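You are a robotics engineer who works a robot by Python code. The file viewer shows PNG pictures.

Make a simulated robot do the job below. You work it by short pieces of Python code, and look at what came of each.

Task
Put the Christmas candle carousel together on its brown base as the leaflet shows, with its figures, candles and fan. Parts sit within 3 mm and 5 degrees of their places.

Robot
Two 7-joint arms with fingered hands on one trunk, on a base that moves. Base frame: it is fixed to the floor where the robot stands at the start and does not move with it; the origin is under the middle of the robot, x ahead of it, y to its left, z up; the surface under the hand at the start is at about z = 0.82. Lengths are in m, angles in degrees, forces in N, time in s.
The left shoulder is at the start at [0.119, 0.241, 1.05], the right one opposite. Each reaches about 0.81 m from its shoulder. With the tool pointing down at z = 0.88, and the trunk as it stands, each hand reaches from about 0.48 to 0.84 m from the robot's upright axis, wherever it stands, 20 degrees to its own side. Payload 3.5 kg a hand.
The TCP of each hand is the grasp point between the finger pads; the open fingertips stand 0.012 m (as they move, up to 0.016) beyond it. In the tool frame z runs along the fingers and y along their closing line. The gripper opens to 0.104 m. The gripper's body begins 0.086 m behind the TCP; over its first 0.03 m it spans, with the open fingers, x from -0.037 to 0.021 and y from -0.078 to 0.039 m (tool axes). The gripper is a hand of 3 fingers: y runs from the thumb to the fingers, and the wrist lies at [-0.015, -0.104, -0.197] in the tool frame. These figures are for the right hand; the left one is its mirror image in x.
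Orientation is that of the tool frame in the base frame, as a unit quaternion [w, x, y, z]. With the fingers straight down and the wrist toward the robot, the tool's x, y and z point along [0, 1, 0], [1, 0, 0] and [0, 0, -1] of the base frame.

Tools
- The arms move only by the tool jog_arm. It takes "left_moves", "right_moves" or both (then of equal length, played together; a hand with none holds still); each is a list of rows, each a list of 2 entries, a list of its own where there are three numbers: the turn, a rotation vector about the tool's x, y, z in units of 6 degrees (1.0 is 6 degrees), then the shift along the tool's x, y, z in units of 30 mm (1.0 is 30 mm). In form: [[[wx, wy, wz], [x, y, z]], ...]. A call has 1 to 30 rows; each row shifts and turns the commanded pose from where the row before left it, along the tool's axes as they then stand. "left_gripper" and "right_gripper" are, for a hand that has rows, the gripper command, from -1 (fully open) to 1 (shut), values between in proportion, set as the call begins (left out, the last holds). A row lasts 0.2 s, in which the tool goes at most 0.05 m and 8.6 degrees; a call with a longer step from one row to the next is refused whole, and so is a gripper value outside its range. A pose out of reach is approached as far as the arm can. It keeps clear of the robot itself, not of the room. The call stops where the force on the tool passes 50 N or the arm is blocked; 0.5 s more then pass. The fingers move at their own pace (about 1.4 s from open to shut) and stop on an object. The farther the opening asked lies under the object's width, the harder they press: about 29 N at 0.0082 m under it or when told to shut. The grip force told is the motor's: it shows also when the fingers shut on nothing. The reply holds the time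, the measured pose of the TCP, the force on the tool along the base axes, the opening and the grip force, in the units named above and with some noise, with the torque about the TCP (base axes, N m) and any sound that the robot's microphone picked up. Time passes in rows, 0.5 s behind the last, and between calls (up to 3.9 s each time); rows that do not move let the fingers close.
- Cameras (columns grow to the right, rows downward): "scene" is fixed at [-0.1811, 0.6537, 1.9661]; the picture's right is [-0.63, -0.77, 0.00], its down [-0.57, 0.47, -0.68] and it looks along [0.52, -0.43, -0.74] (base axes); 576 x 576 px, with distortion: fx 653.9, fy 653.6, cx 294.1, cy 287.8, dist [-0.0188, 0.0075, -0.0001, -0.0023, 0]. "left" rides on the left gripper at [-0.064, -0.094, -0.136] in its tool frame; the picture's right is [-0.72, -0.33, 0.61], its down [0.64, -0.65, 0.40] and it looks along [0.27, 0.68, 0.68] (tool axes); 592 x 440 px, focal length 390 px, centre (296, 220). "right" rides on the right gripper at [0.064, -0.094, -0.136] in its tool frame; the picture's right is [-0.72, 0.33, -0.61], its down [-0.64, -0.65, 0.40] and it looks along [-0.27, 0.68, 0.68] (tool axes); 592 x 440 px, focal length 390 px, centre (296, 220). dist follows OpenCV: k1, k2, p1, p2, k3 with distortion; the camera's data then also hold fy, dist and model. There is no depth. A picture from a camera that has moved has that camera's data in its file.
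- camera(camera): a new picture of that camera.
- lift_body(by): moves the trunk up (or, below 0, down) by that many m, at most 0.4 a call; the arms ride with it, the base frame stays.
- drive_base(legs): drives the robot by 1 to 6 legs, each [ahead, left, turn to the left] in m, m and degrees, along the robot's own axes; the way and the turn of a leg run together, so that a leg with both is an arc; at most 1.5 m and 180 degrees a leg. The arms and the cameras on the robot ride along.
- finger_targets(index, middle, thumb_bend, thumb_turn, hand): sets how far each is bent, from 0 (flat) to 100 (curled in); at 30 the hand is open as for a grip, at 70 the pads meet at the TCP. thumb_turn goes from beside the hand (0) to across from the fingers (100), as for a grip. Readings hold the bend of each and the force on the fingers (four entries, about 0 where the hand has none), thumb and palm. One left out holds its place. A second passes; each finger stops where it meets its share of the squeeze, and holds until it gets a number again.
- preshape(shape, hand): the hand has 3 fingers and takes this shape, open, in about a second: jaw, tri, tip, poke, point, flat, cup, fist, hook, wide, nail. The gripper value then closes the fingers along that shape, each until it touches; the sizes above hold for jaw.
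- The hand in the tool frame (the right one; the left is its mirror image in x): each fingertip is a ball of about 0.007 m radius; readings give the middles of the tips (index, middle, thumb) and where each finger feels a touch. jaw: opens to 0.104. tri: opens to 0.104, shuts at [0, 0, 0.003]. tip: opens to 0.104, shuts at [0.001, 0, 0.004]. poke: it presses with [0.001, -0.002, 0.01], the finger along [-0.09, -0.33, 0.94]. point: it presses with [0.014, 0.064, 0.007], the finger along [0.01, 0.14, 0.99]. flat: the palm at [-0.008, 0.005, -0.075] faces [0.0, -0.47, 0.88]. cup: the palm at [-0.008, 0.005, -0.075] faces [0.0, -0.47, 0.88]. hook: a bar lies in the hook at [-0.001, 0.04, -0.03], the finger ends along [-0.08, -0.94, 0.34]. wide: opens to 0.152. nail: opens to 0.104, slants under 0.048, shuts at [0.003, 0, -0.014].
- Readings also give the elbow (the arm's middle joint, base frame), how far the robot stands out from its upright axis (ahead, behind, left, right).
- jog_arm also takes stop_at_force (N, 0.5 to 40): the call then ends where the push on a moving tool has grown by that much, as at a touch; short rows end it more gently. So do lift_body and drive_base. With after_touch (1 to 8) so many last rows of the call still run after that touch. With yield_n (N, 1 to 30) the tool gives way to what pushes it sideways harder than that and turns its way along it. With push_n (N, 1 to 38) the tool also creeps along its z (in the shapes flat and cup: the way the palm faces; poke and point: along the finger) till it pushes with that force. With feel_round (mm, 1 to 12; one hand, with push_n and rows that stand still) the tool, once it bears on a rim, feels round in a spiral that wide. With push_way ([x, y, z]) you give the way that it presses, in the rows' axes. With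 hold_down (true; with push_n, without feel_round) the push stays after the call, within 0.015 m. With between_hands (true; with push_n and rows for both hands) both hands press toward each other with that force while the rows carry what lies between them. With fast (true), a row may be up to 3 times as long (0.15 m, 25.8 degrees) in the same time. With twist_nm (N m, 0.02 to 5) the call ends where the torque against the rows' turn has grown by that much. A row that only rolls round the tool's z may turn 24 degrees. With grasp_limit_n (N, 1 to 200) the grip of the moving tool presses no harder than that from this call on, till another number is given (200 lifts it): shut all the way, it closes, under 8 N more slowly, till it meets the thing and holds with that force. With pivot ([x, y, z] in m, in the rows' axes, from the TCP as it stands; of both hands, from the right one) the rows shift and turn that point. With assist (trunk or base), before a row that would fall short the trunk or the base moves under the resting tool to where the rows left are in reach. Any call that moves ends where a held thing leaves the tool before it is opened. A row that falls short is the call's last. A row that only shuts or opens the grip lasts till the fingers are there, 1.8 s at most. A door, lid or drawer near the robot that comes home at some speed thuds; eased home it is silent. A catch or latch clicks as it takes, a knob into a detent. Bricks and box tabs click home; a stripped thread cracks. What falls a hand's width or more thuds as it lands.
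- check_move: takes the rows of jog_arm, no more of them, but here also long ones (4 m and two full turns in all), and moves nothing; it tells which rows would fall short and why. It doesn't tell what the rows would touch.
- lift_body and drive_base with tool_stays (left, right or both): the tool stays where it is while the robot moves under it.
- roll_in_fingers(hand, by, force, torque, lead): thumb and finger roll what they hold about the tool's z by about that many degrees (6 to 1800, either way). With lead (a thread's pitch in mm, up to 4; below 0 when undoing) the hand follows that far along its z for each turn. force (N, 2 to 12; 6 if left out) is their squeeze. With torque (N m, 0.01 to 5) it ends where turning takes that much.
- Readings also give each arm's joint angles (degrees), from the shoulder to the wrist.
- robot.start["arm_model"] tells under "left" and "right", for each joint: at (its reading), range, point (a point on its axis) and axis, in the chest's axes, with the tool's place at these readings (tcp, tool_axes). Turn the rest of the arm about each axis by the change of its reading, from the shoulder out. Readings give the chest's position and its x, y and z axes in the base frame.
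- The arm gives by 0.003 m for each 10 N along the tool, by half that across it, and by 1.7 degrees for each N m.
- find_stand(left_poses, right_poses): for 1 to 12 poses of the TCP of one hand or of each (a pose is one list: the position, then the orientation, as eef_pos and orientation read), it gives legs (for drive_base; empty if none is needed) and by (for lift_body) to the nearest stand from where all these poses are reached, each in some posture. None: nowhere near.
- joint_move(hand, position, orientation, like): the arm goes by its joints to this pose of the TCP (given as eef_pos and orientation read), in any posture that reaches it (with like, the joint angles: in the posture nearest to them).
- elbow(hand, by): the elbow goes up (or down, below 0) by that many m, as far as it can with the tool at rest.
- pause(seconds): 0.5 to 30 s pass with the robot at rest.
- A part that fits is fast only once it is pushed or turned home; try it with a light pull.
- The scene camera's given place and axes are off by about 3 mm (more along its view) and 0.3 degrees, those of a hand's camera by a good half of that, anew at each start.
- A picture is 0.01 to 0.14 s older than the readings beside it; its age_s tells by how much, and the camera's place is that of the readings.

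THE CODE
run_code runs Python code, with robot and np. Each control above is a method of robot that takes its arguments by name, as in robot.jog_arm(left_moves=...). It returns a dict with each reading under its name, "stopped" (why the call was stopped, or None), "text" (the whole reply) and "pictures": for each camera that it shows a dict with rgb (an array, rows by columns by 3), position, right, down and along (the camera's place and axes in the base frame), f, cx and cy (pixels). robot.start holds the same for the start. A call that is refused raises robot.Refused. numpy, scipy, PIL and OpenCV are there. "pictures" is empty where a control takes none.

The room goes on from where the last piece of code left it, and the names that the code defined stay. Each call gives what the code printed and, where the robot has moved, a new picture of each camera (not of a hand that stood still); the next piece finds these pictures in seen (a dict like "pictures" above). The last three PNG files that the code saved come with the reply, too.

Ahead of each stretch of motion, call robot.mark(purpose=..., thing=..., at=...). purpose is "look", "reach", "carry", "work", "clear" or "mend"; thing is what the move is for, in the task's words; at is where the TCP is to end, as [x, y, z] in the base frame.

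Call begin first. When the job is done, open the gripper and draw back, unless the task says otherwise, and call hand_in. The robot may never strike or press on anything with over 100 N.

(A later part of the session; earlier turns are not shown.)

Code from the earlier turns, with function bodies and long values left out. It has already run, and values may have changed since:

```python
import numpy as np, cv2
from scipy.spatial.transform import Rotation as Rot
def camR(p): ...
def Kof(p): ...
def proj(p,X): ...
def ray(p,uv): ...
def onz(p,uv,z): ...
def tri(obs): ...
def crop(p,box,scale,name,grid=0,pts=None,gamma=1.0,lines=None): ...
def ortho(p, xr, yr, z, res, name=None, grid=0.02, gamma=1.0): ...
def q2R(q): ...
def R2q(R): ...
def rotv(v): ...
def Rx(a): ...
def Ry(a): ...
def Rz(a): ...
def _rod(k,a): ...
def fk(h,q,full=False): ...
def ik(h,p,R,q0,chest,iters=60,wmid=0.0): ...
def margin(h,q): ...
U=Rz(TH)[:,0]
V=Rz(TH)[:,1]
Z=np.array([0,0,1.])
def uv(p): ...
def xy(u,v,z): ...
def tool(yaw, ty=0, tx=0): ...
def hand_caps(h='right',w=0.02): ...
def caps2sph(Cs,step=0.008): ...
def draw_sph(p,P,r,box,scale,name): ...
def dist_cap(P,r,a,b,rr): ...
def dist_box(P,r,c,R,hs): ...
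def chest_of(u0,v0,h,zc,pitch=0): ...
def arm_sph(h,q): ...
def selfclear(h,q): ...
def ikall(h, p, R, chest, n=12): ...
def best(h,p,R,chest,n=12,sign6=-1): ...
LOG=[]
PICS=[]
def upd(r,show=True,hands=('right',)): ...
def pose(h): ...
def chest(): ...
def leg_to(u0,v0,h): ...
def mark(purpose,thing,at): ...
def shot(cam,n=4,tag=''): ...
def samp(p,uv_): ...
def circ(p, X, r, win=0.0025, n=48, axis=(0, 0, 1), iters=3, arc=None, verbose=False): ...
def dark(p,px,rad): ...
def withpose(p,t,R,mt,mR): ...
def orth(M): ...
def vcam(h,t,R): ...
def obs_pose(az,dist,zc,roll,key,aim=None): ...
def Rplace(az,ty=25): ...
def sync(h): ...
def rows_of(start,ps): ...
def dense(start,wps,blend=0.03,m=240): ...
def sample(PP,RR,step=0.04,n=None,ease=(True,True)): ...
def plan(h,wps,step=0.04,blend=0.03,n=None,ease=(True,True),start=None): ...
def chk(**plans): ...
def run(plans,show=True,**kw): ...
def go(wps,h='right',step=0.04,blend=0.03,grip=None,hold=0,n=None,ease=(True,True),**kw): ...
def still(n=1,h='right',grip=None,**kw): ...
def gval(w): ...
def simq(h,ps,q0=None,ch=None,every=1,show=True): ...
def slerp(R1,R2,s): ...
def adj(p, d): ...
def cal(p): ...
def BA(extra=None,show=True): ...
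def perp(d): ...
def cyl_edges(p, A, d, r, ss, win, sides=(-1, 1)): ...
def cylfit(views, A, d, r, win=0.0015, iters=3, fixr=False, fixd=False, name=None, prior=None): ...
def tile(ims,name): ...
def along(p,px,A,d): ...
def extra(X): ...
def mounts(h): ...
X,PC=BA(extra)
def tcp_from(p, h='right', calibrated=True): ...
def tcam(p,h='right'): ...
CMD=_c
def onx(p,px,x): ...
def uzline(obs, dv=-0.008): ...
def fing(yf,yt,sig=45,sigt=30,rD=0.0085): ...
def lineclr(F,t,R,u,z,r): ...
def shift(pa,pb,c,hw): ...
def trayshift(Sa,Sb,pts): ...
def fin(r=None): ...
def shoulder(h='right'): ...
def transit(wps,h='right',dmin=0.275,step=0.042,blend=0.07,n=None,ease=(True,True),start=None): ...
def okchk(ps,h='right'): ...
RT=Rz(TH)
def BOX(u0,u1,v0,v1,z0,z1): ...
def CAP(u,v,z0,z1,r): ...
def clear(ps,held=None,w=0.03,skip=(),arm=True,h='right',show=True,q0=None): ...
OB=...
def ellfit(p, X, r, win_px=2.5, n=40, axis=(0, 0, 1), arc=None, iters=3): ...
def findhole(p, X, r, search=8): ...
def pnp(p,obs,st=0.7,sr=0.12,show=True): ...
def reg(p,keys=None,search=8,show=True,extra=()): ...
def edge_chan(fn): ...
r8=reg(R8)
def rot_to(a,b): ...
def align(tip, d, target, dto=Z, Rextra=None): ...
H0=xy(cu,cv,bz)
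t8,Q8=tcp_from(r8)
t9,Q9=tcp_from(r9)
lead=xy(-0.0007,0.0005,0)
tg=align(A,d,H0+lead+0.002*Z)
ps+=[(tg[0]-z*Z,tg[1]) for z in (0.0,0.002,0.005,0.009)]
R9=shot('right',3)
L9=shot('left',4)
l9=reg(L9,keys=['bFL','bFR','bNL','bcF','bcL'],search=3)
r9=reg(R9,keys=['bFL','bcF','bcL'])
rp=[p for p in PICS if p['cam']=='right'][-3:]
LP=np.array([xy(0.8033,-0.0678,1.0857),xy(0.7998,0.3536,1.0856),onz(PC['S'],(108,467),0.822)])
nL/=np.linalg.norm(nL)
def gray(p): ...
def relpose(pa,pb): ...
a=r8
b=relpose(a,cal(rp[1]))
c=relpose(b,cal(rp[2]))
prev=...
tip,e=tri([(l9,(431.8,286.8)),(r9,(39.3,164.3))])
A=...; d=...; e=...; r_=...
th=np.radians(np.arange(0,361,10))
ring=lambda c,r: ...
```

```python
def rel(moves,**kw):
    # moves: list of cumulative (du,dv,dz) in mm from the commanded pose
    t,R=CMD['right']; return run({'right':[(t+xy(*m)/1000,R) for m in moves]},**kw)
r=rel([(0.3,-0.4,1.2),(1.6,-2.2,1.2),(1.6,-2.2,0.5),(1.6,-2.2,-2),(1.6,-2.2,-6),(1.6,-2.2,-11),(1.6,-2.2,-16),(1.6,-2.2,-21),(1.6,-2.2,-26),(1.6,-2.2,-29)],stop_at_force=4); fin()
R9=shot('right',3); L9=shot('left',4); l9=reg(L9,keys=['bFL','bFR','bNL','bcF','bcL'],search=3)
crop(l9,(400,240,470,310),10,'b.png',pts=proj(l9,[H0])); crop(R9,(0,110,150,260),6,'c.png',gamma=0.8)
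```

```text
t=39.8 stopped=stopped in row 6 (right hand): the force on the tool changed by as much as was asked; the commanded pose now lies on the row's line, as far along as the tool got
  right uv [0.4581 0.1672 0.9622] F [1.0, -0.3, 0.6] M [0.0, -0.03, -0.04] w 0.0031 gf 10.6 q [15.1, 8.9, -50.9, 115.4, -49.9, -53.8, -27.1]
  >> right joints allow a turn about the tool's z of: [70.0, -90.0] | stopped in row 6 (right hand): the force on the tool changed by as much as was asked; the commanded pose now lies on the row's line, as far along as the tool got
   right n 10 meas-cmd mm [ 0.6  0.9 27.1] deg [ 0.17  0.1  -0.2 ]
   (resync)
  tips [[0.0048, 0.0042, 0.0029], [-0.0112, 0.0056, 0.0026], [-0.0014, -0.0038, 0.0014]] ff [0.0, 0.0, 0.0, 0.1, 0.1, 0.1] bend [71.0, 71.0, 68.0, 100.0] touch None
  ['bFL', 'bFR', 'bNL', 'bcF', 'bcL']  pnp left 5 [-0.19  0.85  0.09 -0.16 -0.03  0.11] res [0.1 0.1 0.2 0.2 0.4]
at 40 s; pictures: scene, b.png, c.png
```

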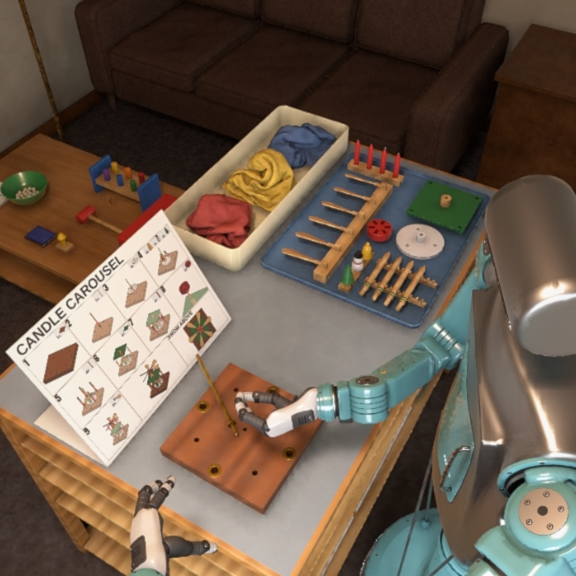

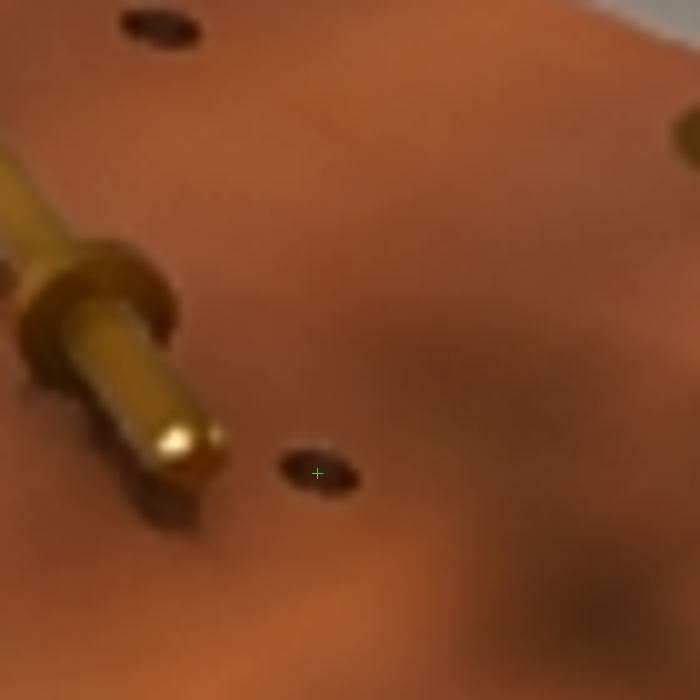

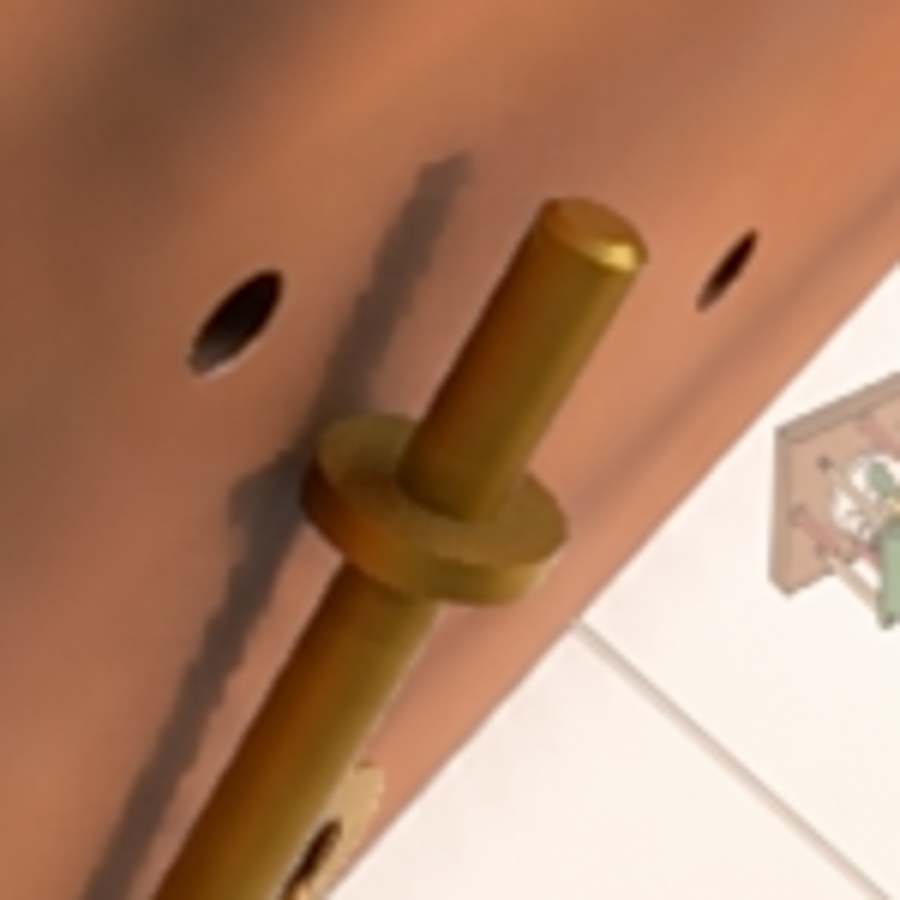

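```python
print(r['text'].split('right_eef_pos')[1])
S10=shot('scene',6); L10=shot('left',4); R10=shot('right',4)
crop(S10,(130,280,340,520),5,'a.png',grid=10); crop(L10,(230,100,592,400),4,'b.png',grid=20); crop(R10,(0,0,592,440),2,'c.png',grid=20)
```

```text
: [0.3749, 0.3118, 0.9622]
right_orientation: [0.641, -0.081, 0.757, 0.097]
right_ft_force: [1.0, -0.3, 0.6]
right_moment: [0.0, -0.03, -0.04]
right_gripper_width: 0.0031
right_finger_force: 10.6
right_shape: jaw
right_bend: [71.0, 71.0, 68.0, 100.0]
right_finger forces: [0.0, 0.0, 0.0, 0.1, 0.1, 0.1]
right_fingertips: [[0.0048, 0.0042, 0.0029], [-0.0112, 0.0056, 0.0026], [-0.0014, -0.0038, 0.0014]]
right_joint angles: [15.1, 8.9, -50.9, 115.4, -49.9, -53.8, -27.1]
right_elbow: [0.2472, -0.1041, 0.9213]
right joints allow a turn about the tool's z of: [70.0, -90.0]
trunk travel left (down, up): [-0.313, 0.442]
robot x, y, heading: [-0.0205, 0.0051, 42.8]
stands out: [0.617, 0.24, 0.507, 0.335]
chest position: [0.0069, 0.0346, 1.218]
chest axes: [[0.7308, 0.6724, -0.1175], [-0.6771, 0.7359, 0.0], [0.0865, 0.0795, 0.9931]]
stopped in row 6 (right hand): the force on the tool changed by as much as was asked; the commanded pose now lies on the row's line, as far along as the tool got
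at 40 s; pictures: a.png, b.png, c.png
```

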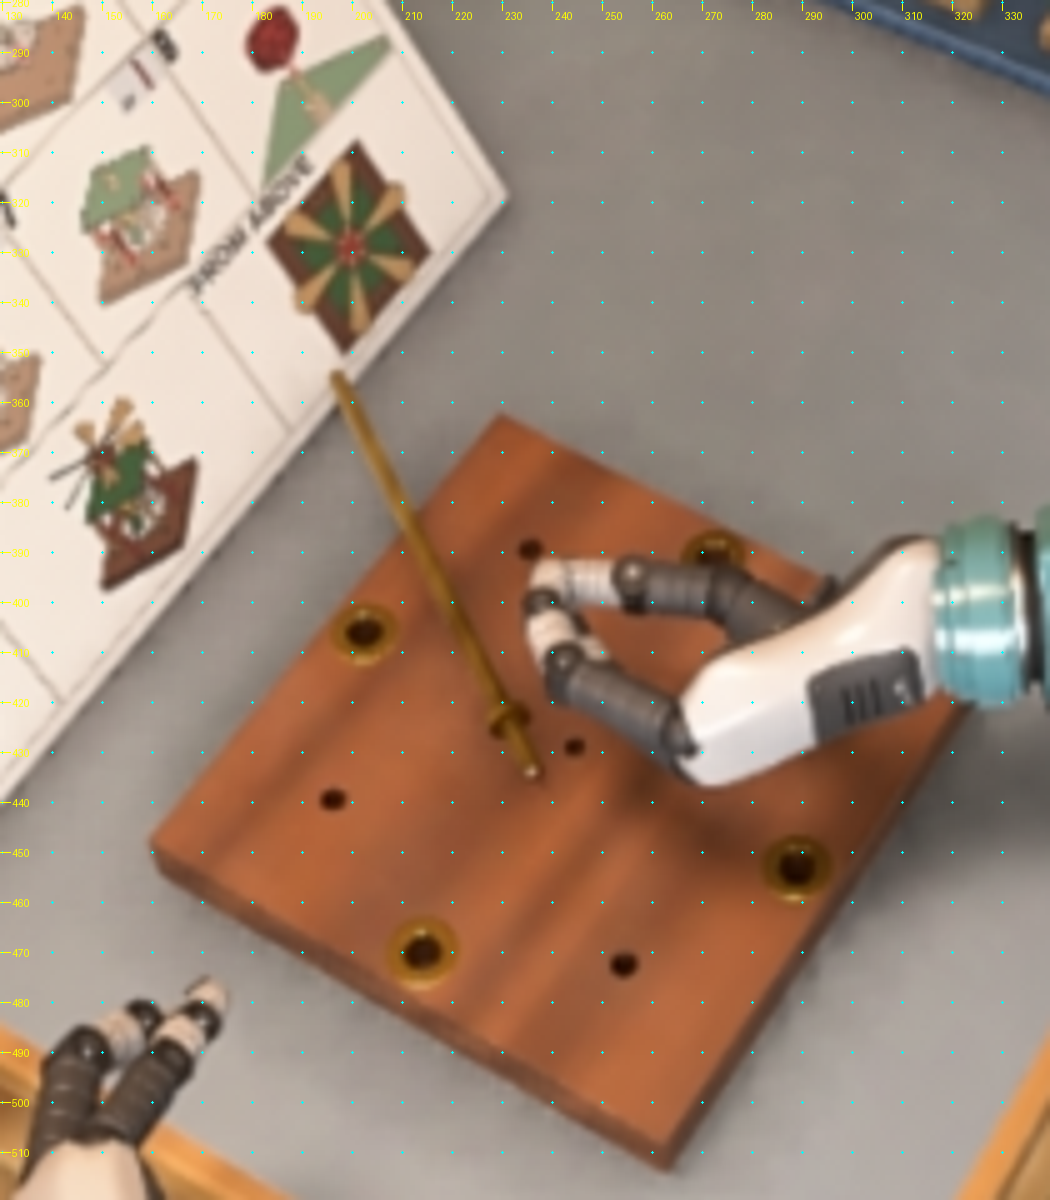

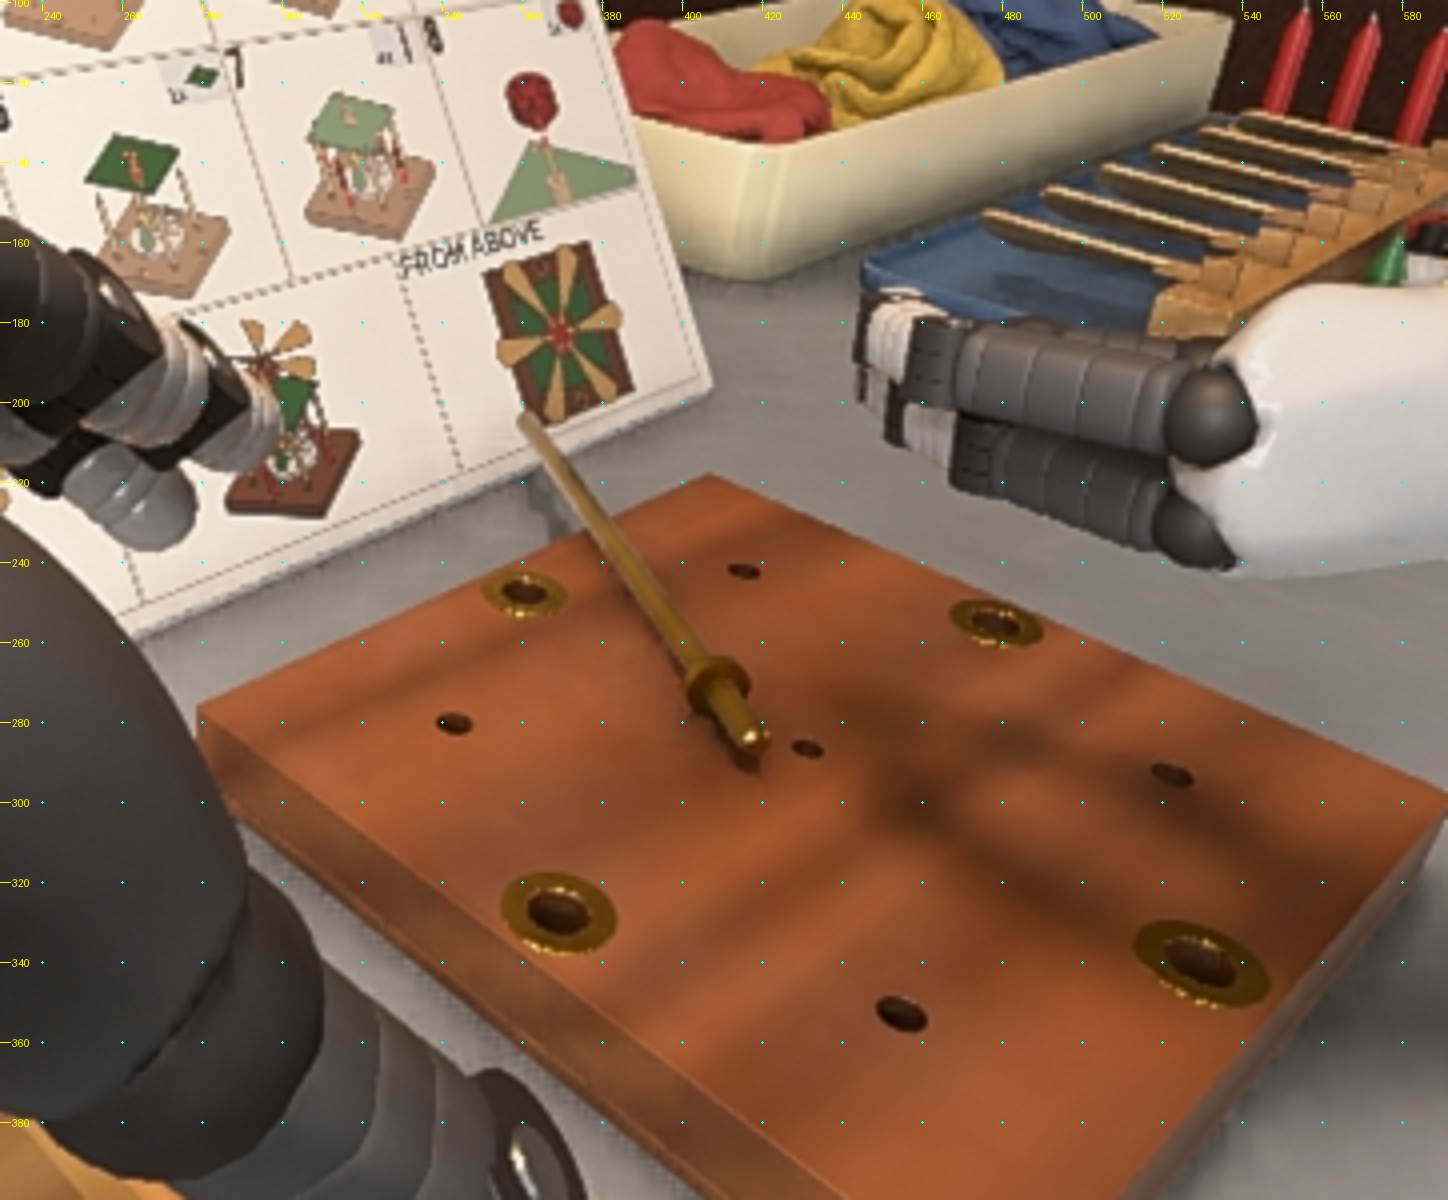

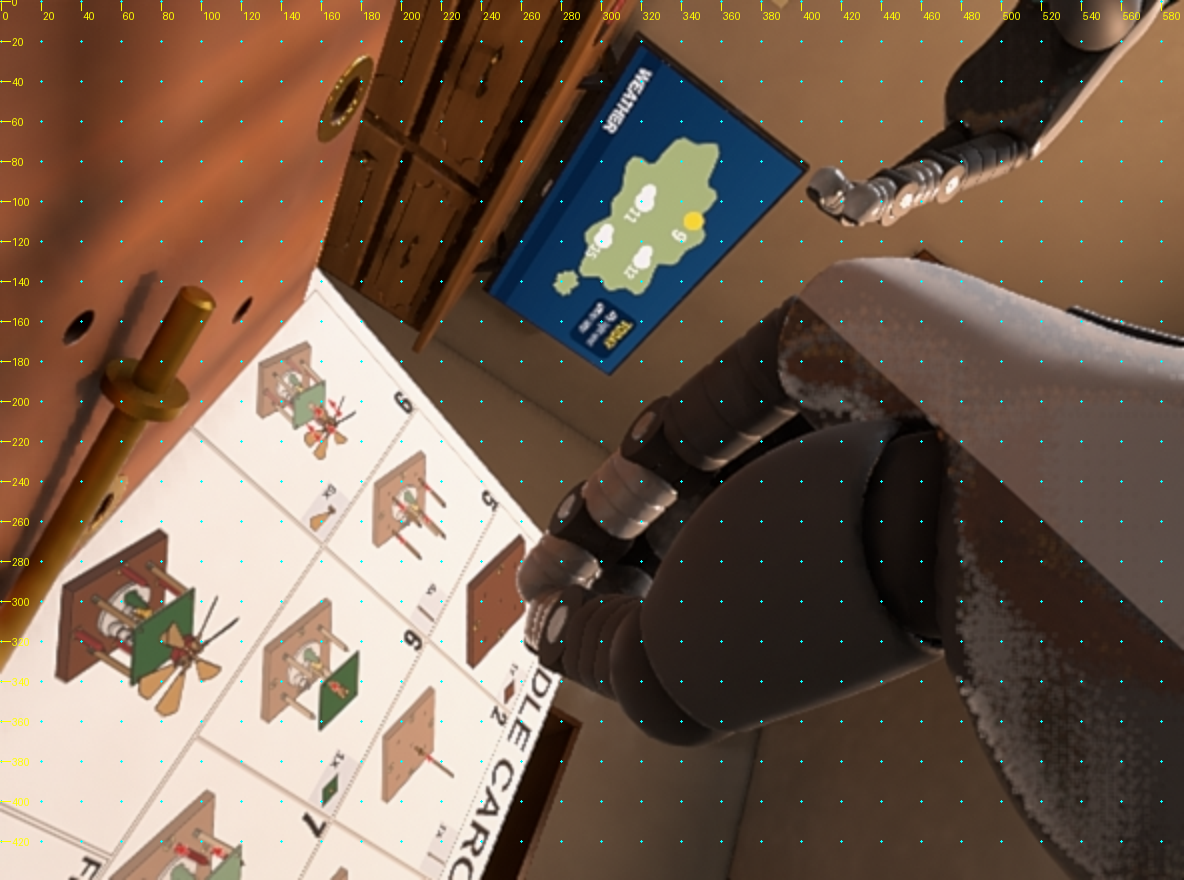

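```python
rp=[p for p in PICS if p['cam']=='right']
sel=[p for p in rp if 28<p['t']<39]
ims=[]
for p in sel:
    T=tcam(p); im=p['rgb']
    out=[]
    for col in (70,150,200,240,400,430):
        c=im[:,col].astype(float); 
        row=np.interp(col,[45,270,440],[146,302,420]); rr=np.arange(int(row)-22,min(439,int(row)+34))
        y=(c[rr,1]-c[rr,2])/(c[rr].sum(1)+30); m=y>0.75*np.percentile(y,90); 
        idx=np.where(m)[0]; segs=np.split(idx,np.where(np.diff(idx)>4)[0]+1); s=max(segs,key=len); vv=rr[s].mean()
        v=ray(T,(col,vv))[0]; P_=T['position']+v*(-0.001-T['position'][1])/v[1]; out.append((round(P_[0]*1000),round(P_[2]*1000,1)))
    print(p['t'],out)
    ims.append(crop(p,(220,240,320,340),3,None,gamma=0.7))
tile(ims,'a.png')
for lg in LOG[-8:]:
    tp,tR=fk('right',lg['right_joint angles']); cR=orth(np.array(lg['chest axes']).T); print(lg['clock'],uv(np.array(lg['chest position'])+cR@tp),lg['right_fingertips'],lg.get('right_touch'))
```

```text
28.1 [(101, np.float64(13.2)), (65, np.float64(7.9)), (41, np.float64(3.6)), (19, np.float64(4.6)), (-79, np.float64(-2.8)), (-100, np.float64(-4.9))]
28.9 [(101, np.float64(12.6)), (65, np.float64(7.9)), (41, np.float64(3.9)), (18, np.float64(4.9)), (-81, np.float64(-1.5)), (-102, np.float64(-3.2))]
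30.3 [(100, np.float64(17.0)), (63, np.float64(10.9)), (39, np.float64(8.1)), (18, np.float64(5.9)), (-77, np.float64(-4.8)), (-97, np.float64(-6.9))]
35.2 [(98, np.float64(23.1)), (61, np.float64(17.1)), (36, np.float64(13.1)), (15, np.float64(9.4)), (-73, np.float64(-8.3)), (-92, np.float64(-11.0))]
36.4 [(97, np.float64(27.0)), (60, np.float64(19.3)), (35, np.float64(14.7)), (15, np.float64(10.4)), (-71, np.float64(-9.8)), (-91, np.float64(-11.6))]
38.1 [(97, np.float64(27.3)), (60, np.float64(19.3)), (35, np.float64(15.3)), (14, np.float64(10.7)), (-72, np.float64(-9.1)), (-91, np.float64(-11.3))]
27.1 [ 0.3108 -0.3656  0.8439] [[0.0072, 0.0066, 0.0041], [-0.0115, 0.0087, 0.0039], [-0.0016, -0.0095, 0.0032]] [[0.007, 0.0031, 0.0021], None, [-0.0011, -0.0044, 0.0011]]
28.1 [ 0.3099 -0.3655  0.8436] [[0.0076, 0.0108, 0.0039], [-0.0112, 0.0113, 0.0046], [-0.0014, -0.0132, 0.0031]] None
28.9 [ 0.3103 -0.3656  0.8438] [[0.0062, 0.0082, 0.0044], [-0.0106, 0.0085, 0.0044], [-0.0003, -0.0105, 0.0028]] [[0.0053, 0.0022, 0.0042], [-0.0111, 0.0035, 0.0038], [-0.0007, -0.0054, 0.0043]]
30.3 [ 0.3056 -0.3637  0.8937] [[0.0062, 0.0082, 0.0044], [-0.0106, 0.0085, 0.0044], [-0.0005, -0.0101, 0.0028]] [[0.0061, 0.0028, 0.0048], [-0.0115, 0.0025, 0.0046], [-0.0003, -0.0052, 0.0038]]
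35.2 [0.4635 0.1637 0.9762] [[0.0053, 0.0069, 0.0045], [-0.0106, 0.0085, 0.0044], [-0.001, -0.009, 0.0021]] [[0.007, 0.0027, 0.006], [-0.0107, 0.0029, 0.0045], [-0.0008, -0.0042, 0.0044]]
36.4 [0.4568 0.1671 0.9659] [[0.0053, 0.0069, 0.0045], [-0.01, 0.0077, 0.0039], [-0.0005, -0.0081, 0.0028]] [[0.0063, 0.0018, 0.0056], [-0.0106, 0.0032, 0.0044], [-0.0007, -0.0039, 0.0055]]
38.1 [0.4549 0.1689 0.9621] [[0.0058, 0.0062, 0.0041], [-0.01, 0.0077, 0.0039], [-0.0009, -0.0089, 0.0024]] [[0.0052, 0.0026, 0.0049], [-0.0101, 0.0023, 0.0039], [-0.0009, -0.0047, 0.0042]]
39.8 [0.4569 0.1662 0.9621] [[0.0048, 0.0042, 0.0029], [-0.0112, 0.0056, 0.0026], [-0.0014, -0.0038, 0.0014]] None
at 40 s; pictures: a.png
```

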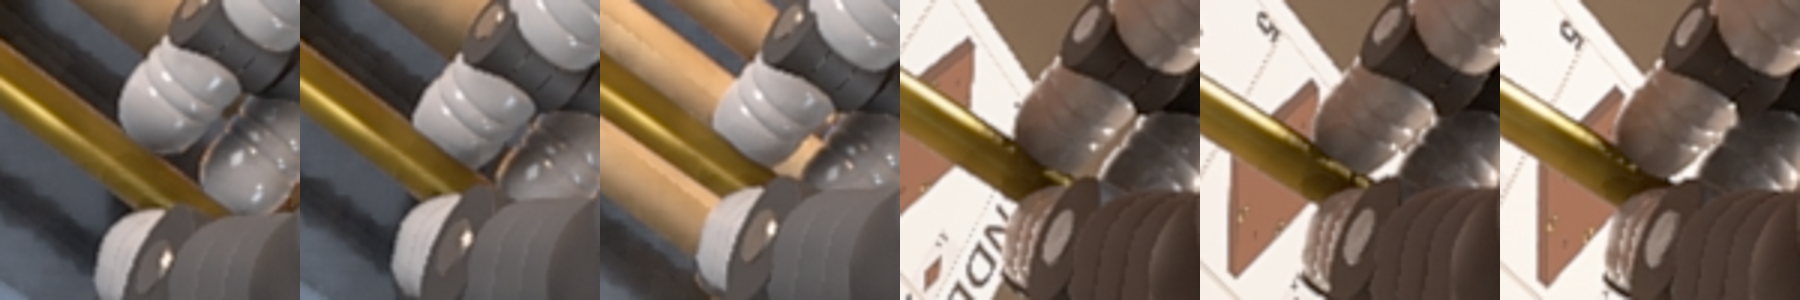

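```python
l10=reg(L10,search=3); r10=reg(R10,keys=['bC','bFL','bcL']); s10=reg(S10,search=2)
B,e=tri([(l10,(418,284.3)),(r10,(99,147.5)),(s10,(236.2,434.3))]); print(uv(B),e)
Tp,e=tri([(l10,(360,203)),(s10,(196.7,354.2))]); print(uv(Tp),e,np.linalg.norm(Tp-B))
A,d,r_,e=cylfit([(l10,[(0.004,0.015),(0.045,0.21)]),(r10,[(0.004,0.02),(0.04,0.13)]),(s10,[(0.045,0.21)])],B,Tp-B,0.0037,win=0.0013,iters=4,fixr=True,name='a.png'); print(uv(A),uv(d),e)
for s in (0.027,0.1,0.13,0.14,0.15,0.16,0.222): print(s,uv(A+s*d))
spA,spd=A,d
```

```text
  ['bC', 'bFL', 'bFR', 'bNL', 'bcF', 'bcL']  pnp left 6 [-0.17  0.88  0.14 -0.16 -0.04  0.11] res [0.2 0.1 0.1 0.2 0.2 0.4]
  ['bC', 'bFL', 'bcL']  pnp right 3 [-1.75 -0.23 -0.83 -0.04 -0.07  0.11] res [0.2 0.1 0.5]
  ['bC', 'bFL', 'bFR', 'bNL', 'bcF', 'bcL', 'bcN']  pnp scene 7 [ 0.03  0.01  0.    0.01 -0.02 -0.05] res [0.1 0.1 0.2 0.1 0.2 0.1 0.2]
[0.4667 0.1865 0.8605] [array([0. , 0.6]), array([0.7, 1.3]), array([ 0., -0.])]
[0.6493 0.0691 0.8526] [array([0.7, 0.1]), array([-0.5,  0. ])] 0.2172142004581273
[0.4665 0.1863 0.8598] [ 0.8384 -0.5429 -0.0475] 0.3831325255309469
0.027 [0.4891 0.1716 0.8586]
0.1 [0.5503 0.132  0.8551]
0.13 [0.5755 0.1157 0.8537]
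0.14 [0.5839 0.1103 0.8532]
0.15 [0.5923 0.1048 0.8527]
0.16 [0.6006 0.0994 0.8522]
0.222 [0.6526 0.0657 0.8493]
at 40 s; pictures: a.png
```

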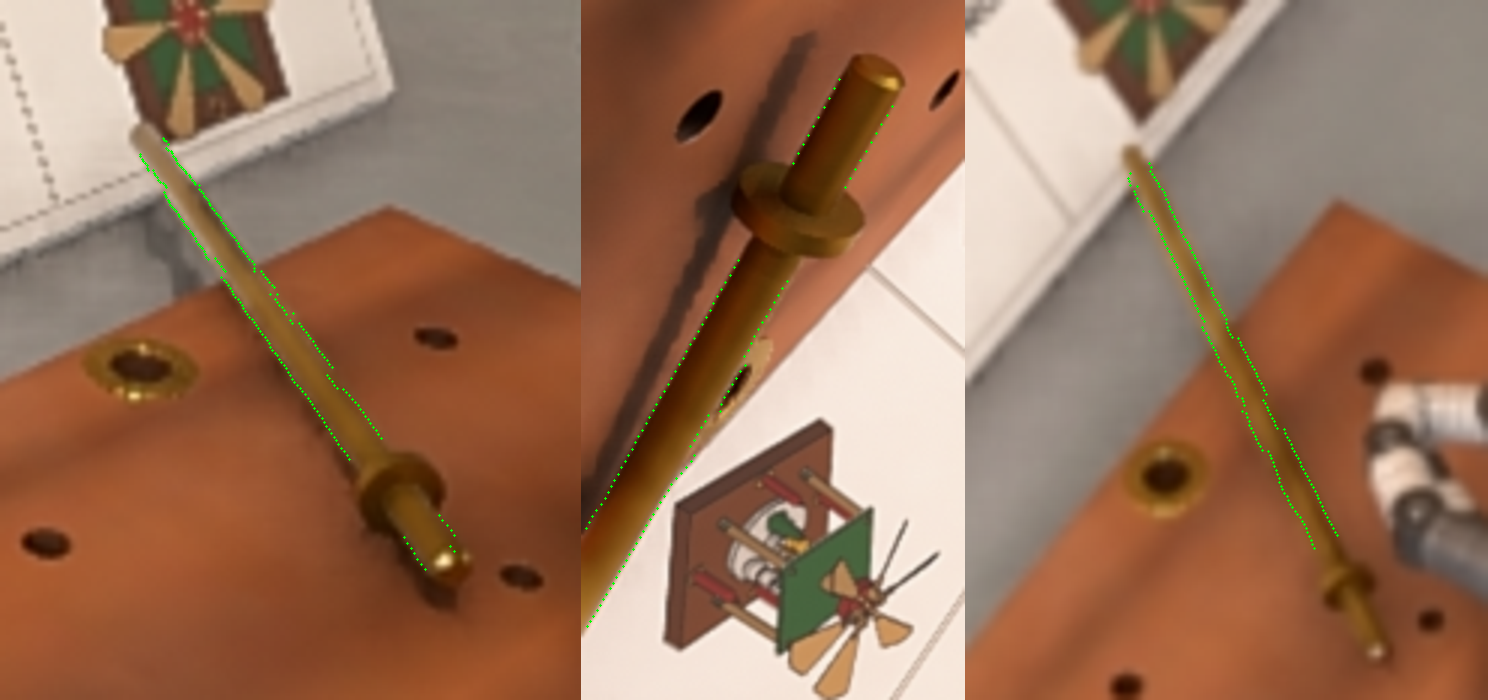

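```python
OB['leaflet']=('b',xy((0.655+0.8015)/2+0.002,0.143,(0.822+1.0856)/2),RT@Ry(29.1),np.array([0.003,0.212,0.152]))
xa=-spd; ya=np.cross(xa,Z); ya/=np.linalg.norm(ya); za=np.cross(xa,ya)
Rg=np.c_[xa,ya,za]@Rx(8); print(uv(Rg.T))
GR=np.array([0,-0.001,0.002]); sg=0.157
gp=spA+sg*spd-Rg@GR; print(uv(gp),best('right',gp,Rg,chest()))
pre=gp+0.014*Z
R1=CMD['right'][1]
ps=transit([(xy(0.55,0.12,0.94),slerp(R1,Rg,0.6)),(gp+0.04*Z,Rg),(pre,Rg)],blend=0.03); ps+=[ps[-1]]
simq('right',ps,every=3); dmin=clear(ps,w=0.014); ok=okchk(ps)
if ok and dmin>0.004:
    mark('mend','spindle',gp)
    r=run({'right':ps},right_gripper=gval(0.014)); fin()
    R11=shot('right',3); L11=shot('left',3)
    crop(R11,(0,100,400,440),3,'a.png',grid=20); crop(L11,(300,140,450,300),6,'b.png',grid=10)
```

```text
[[-0.8384  0.5429  0.0475]
 [ 0.5327  0.8348 -0.139 ]
 [-0.1152 -0.0912 -0.9891]]
[0.5989 0.102  0.8542] (35, array([ 51.7856,  13.6901, -27.4093,  66.1146,  39.1669, -75.6843, -14.8175]))
0 [0.463 0.165 0.961] [ 16.   8. -50. 116. -47. -55. -28.] err 0.000 self 0.043 elbow [ 0.2  -0.18  0.92]
3 [0.496 0.147 0.953] [ 21.   5. -40. 117. -26. -67. -31.] err 0.000 self 0.037 elbow [ 0.22 -0.15  0.93]
6 [0.532 0.129 0.944] [ 28.   1. -27. 111.  -7. -79. -32.] err 0.000 self 0.035 elbow [ 0.25 -0.13  0.94]
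9 [0.565 0.115 0.926] [ 37.  -1. -14.  98.   6. -87. -30.] err 0.000 self 0.038 elbow [ 0.29 -0.1   0.97]
12 [0.593 0.104 0.899] [ 48.  -2.  -3.  76.  15. -90. -28.] err 0.000 self 0.049 elbow [ 0.33 -0.09  1.01]
15 [0.599 0.102 0.868] [ 49.  -2.  -1.  68.  17. -86. -29.] err 0.000 self 0.050 elbow [ 0.33 -0.09  1.01]
clear: hand-base 11@14, hand-table 32@14, hand-leaflet 44@14, arm-table 54@2, arm-tray 80@0, arm-posts 120@0
t=43.6 stopped=None
  right uv [0.5981 0.1012 0.8687] F [0.2, 0.4, 0.2] M [-0.01, 0.0, 0.03] w 0.0137 gf 0.2 q [51.5, 12.5, -24.0, 68.2, 37.1, -79.3, -15.4]
  >> right joints allow a turn about the tool's z of: [110.0, -40.0]
   right n 16 meas-cmd mm [-0.8 -0.8  0.5] deg [0.03 0.17 0.13]
  tips [[0.006, 0.0134, 0.003], [-0.0107, 0.0142, 0.0045], [-0.0001, -0.0151, 0.0034]] ff [0.0, 0.0, 0.1, 0.0, 0.0, 0.0] bend [65.0, 65.0, 65.0, 100.0] touch None
at 44 s; pictures: scene, right, a.png, b.png
```

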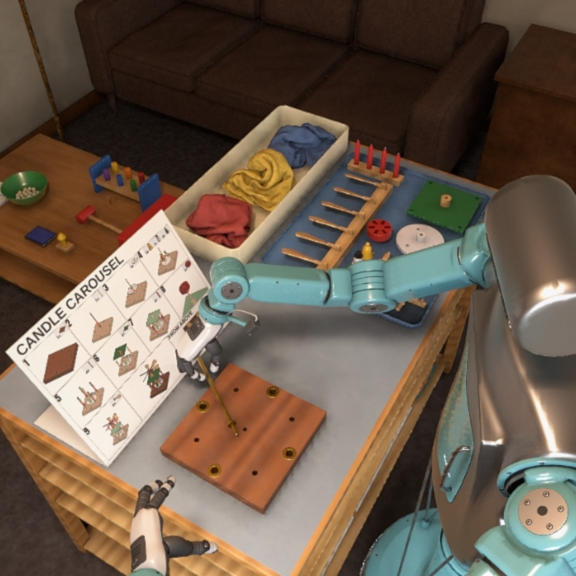

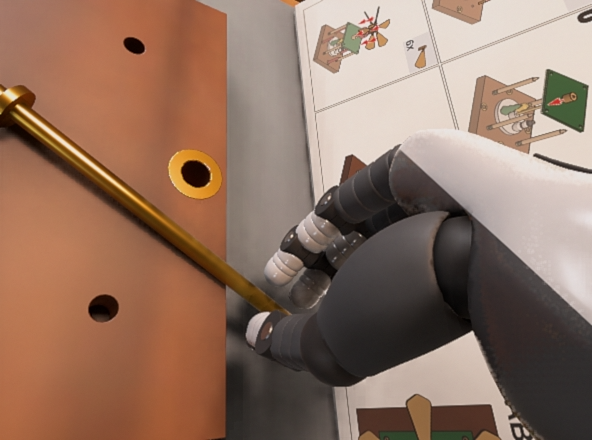

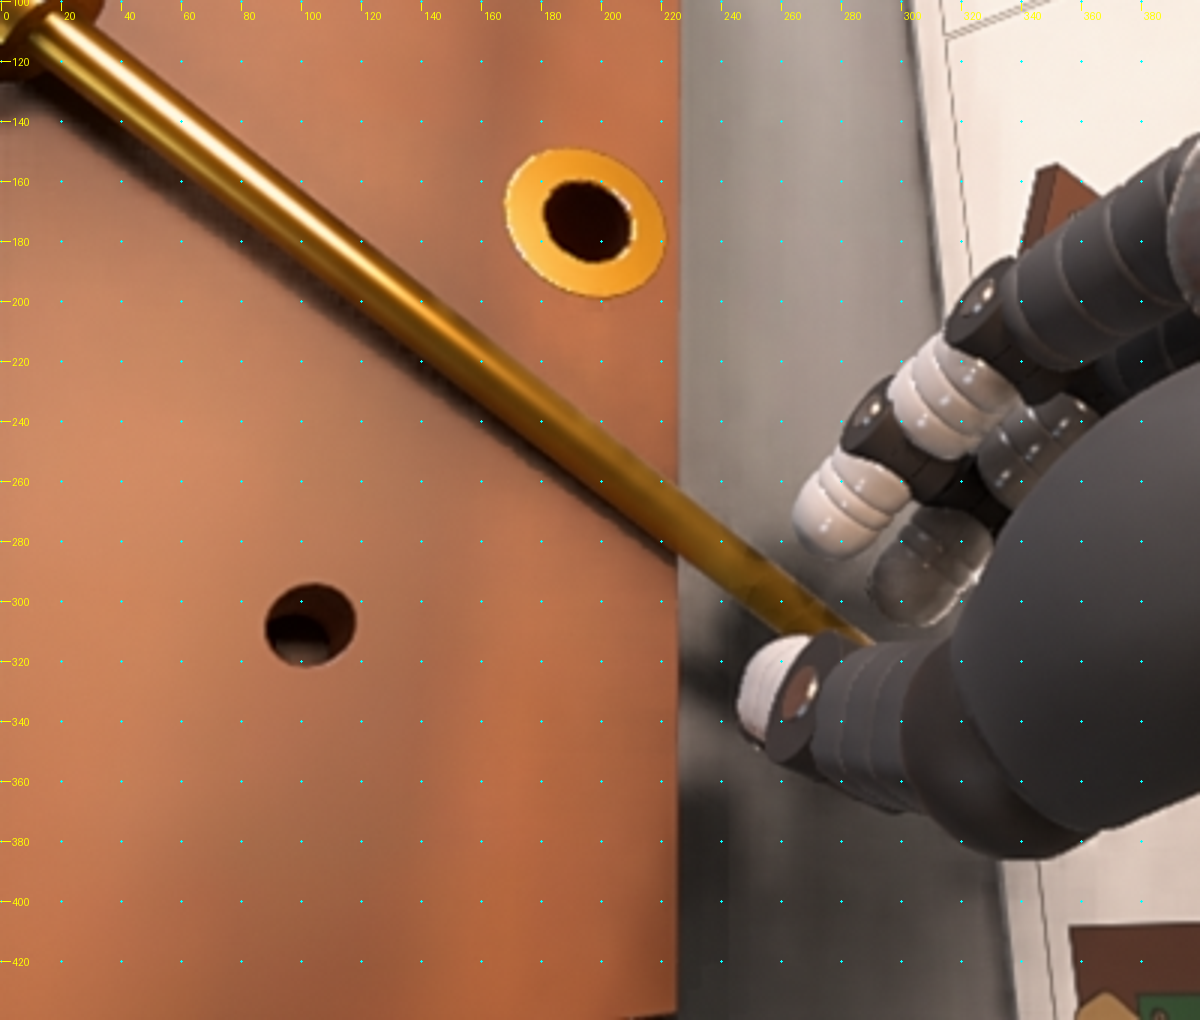

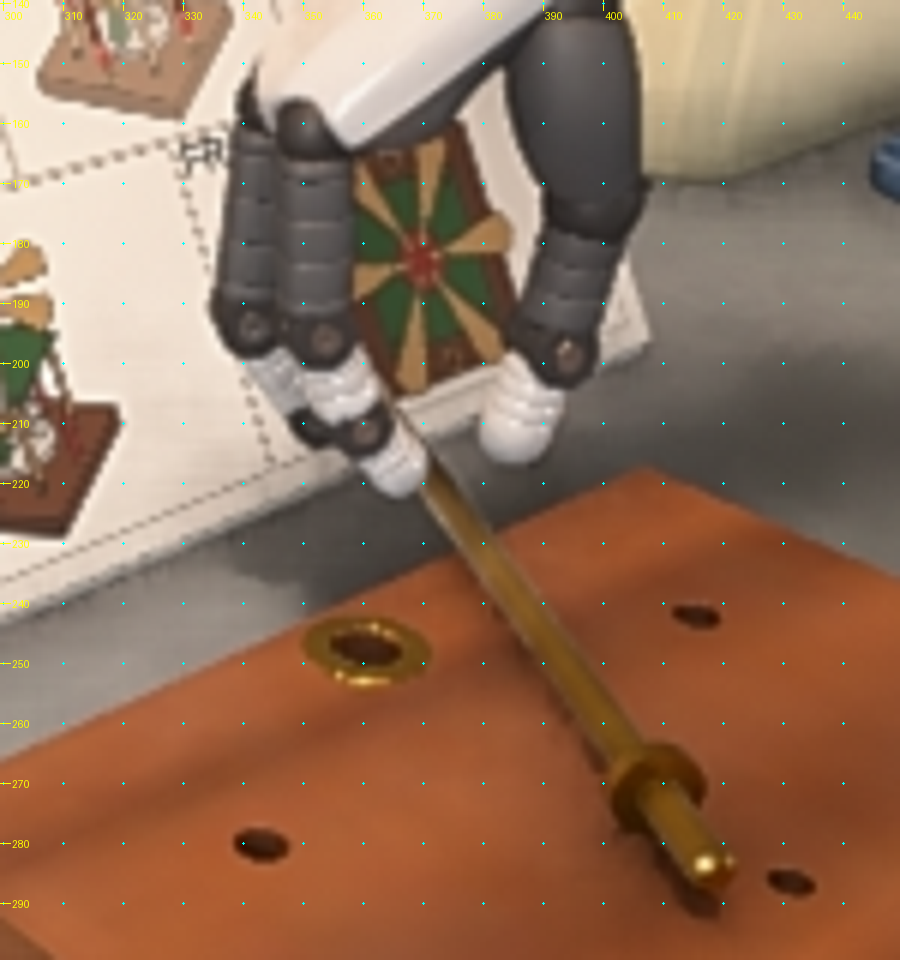

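```python
r11=reg(R11,keys=['bFL','bFR','bcF']); l11=reg(L11,search=3,show=False)
A,d,r_,e=cylfit([(r11,[(0.09,0.158)]),(r10,[(0.004,0.02),(0.04,0.13)]),(l10,[(0.15,0.21)])],spA,spd,0.0037,win=0.001,iters=4,fixr=True); print(uv(A+sg*d),uv(d),e)
t,R=tcp_from(r11); print(uv(t),uv(CMD['right'][0]),'rod in tool',(A+sg*d-t)@R,d@R)
spA,spd=A,d
def true_to_cmd(p_reg,ttrue,Rtrue):
    # command that brings the tool, seen at p_reg, to the true pose
    t,R=tcp_from(p_reg); tc,Rc=CMD['right']; return tc+Rc@R.T@(ttrue-t),Rc@R.T@Rtrue
xa=-spd; ya=np.cross(xa,Z); ya/=np.linalg.norm(ya); Rg=np.c_[xa,ya,np.cross(xa,ya)]@Rx(8)
tg=true_to_cmd(r11,spA+sg*spd-Rg@GR,Rg); print(uv(tg[0]))
r=go(tg,n=5,hold=1,stop_at_force=2.5); fin()
R12=shot('right',3); r12=reg(R12,keys=['bFL','bFR','bcF']); t,R=tcp_from(r12); print('rod in tool',(spA+sg*spd-t)@R,spd@R)
crop(R12,(220,230,340,350),9,'a.png',grid=10,gamma=0.8,lines=[proj(tcam(R12),[GR+[0.03,0,0],GR-[0.02,0,0]])])
```

```text
['bFL', 'bcF']  pnp right 2 [-0.7   0.32  0.25 -0.05 -0.06 -0.09] res [0.1 0.2]
[0.5981 0.101  0.8525] [ 0.8381 -0.5435 -0.0466] 0.15797527289405594
[0.5973 0.1004 0.8674] [0.5986 0.1017 0.8684] rod in tool [-0.0012  0.003   0.0145] [-1.     -0.0039 -0.0056]
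[0.6002 0.1033 0.8554]
t=44.9 stopped=None
  right uv [0.5998 0.1024 0.8559] F [-0.7, -0.5, -0.1] M [-0.03, 0.0, -0.02] w 0.0137 gf 0.1 q [50.9, 12.1, -24.1, 66.4, 36.7, -76.7, -16.5]
  >> right joints allow a turn about the tool's z of: [100.0, -40.0]
   right n 6 meas-cmd mm [-0.4 -0.9  0.5] deg [0.41 0.08 0.27]
  tips [[0.006, 0.0134, 0.003], [-0.0107, 0.0142, 0.0045], [-0.0001, -0.0151, 0.0034]] ff [0.1, 0.1, 0.0, 0.1, 0.0, 0.0] bend [65.0, 65.0, 65.0, 100.0] touch None
  ['bFL', 'bFR', 'bcF']  pnp right 3 [-0.75 -0.25  0.57 -0.05 -0.02 -0.06] res [0.2 0.  0.4]
rod in tool [ 0.0004 -0.0011  0.0023] [-1.     -0.0036  0.0004]
at 45 s; pictures: scene, right, a.png
```

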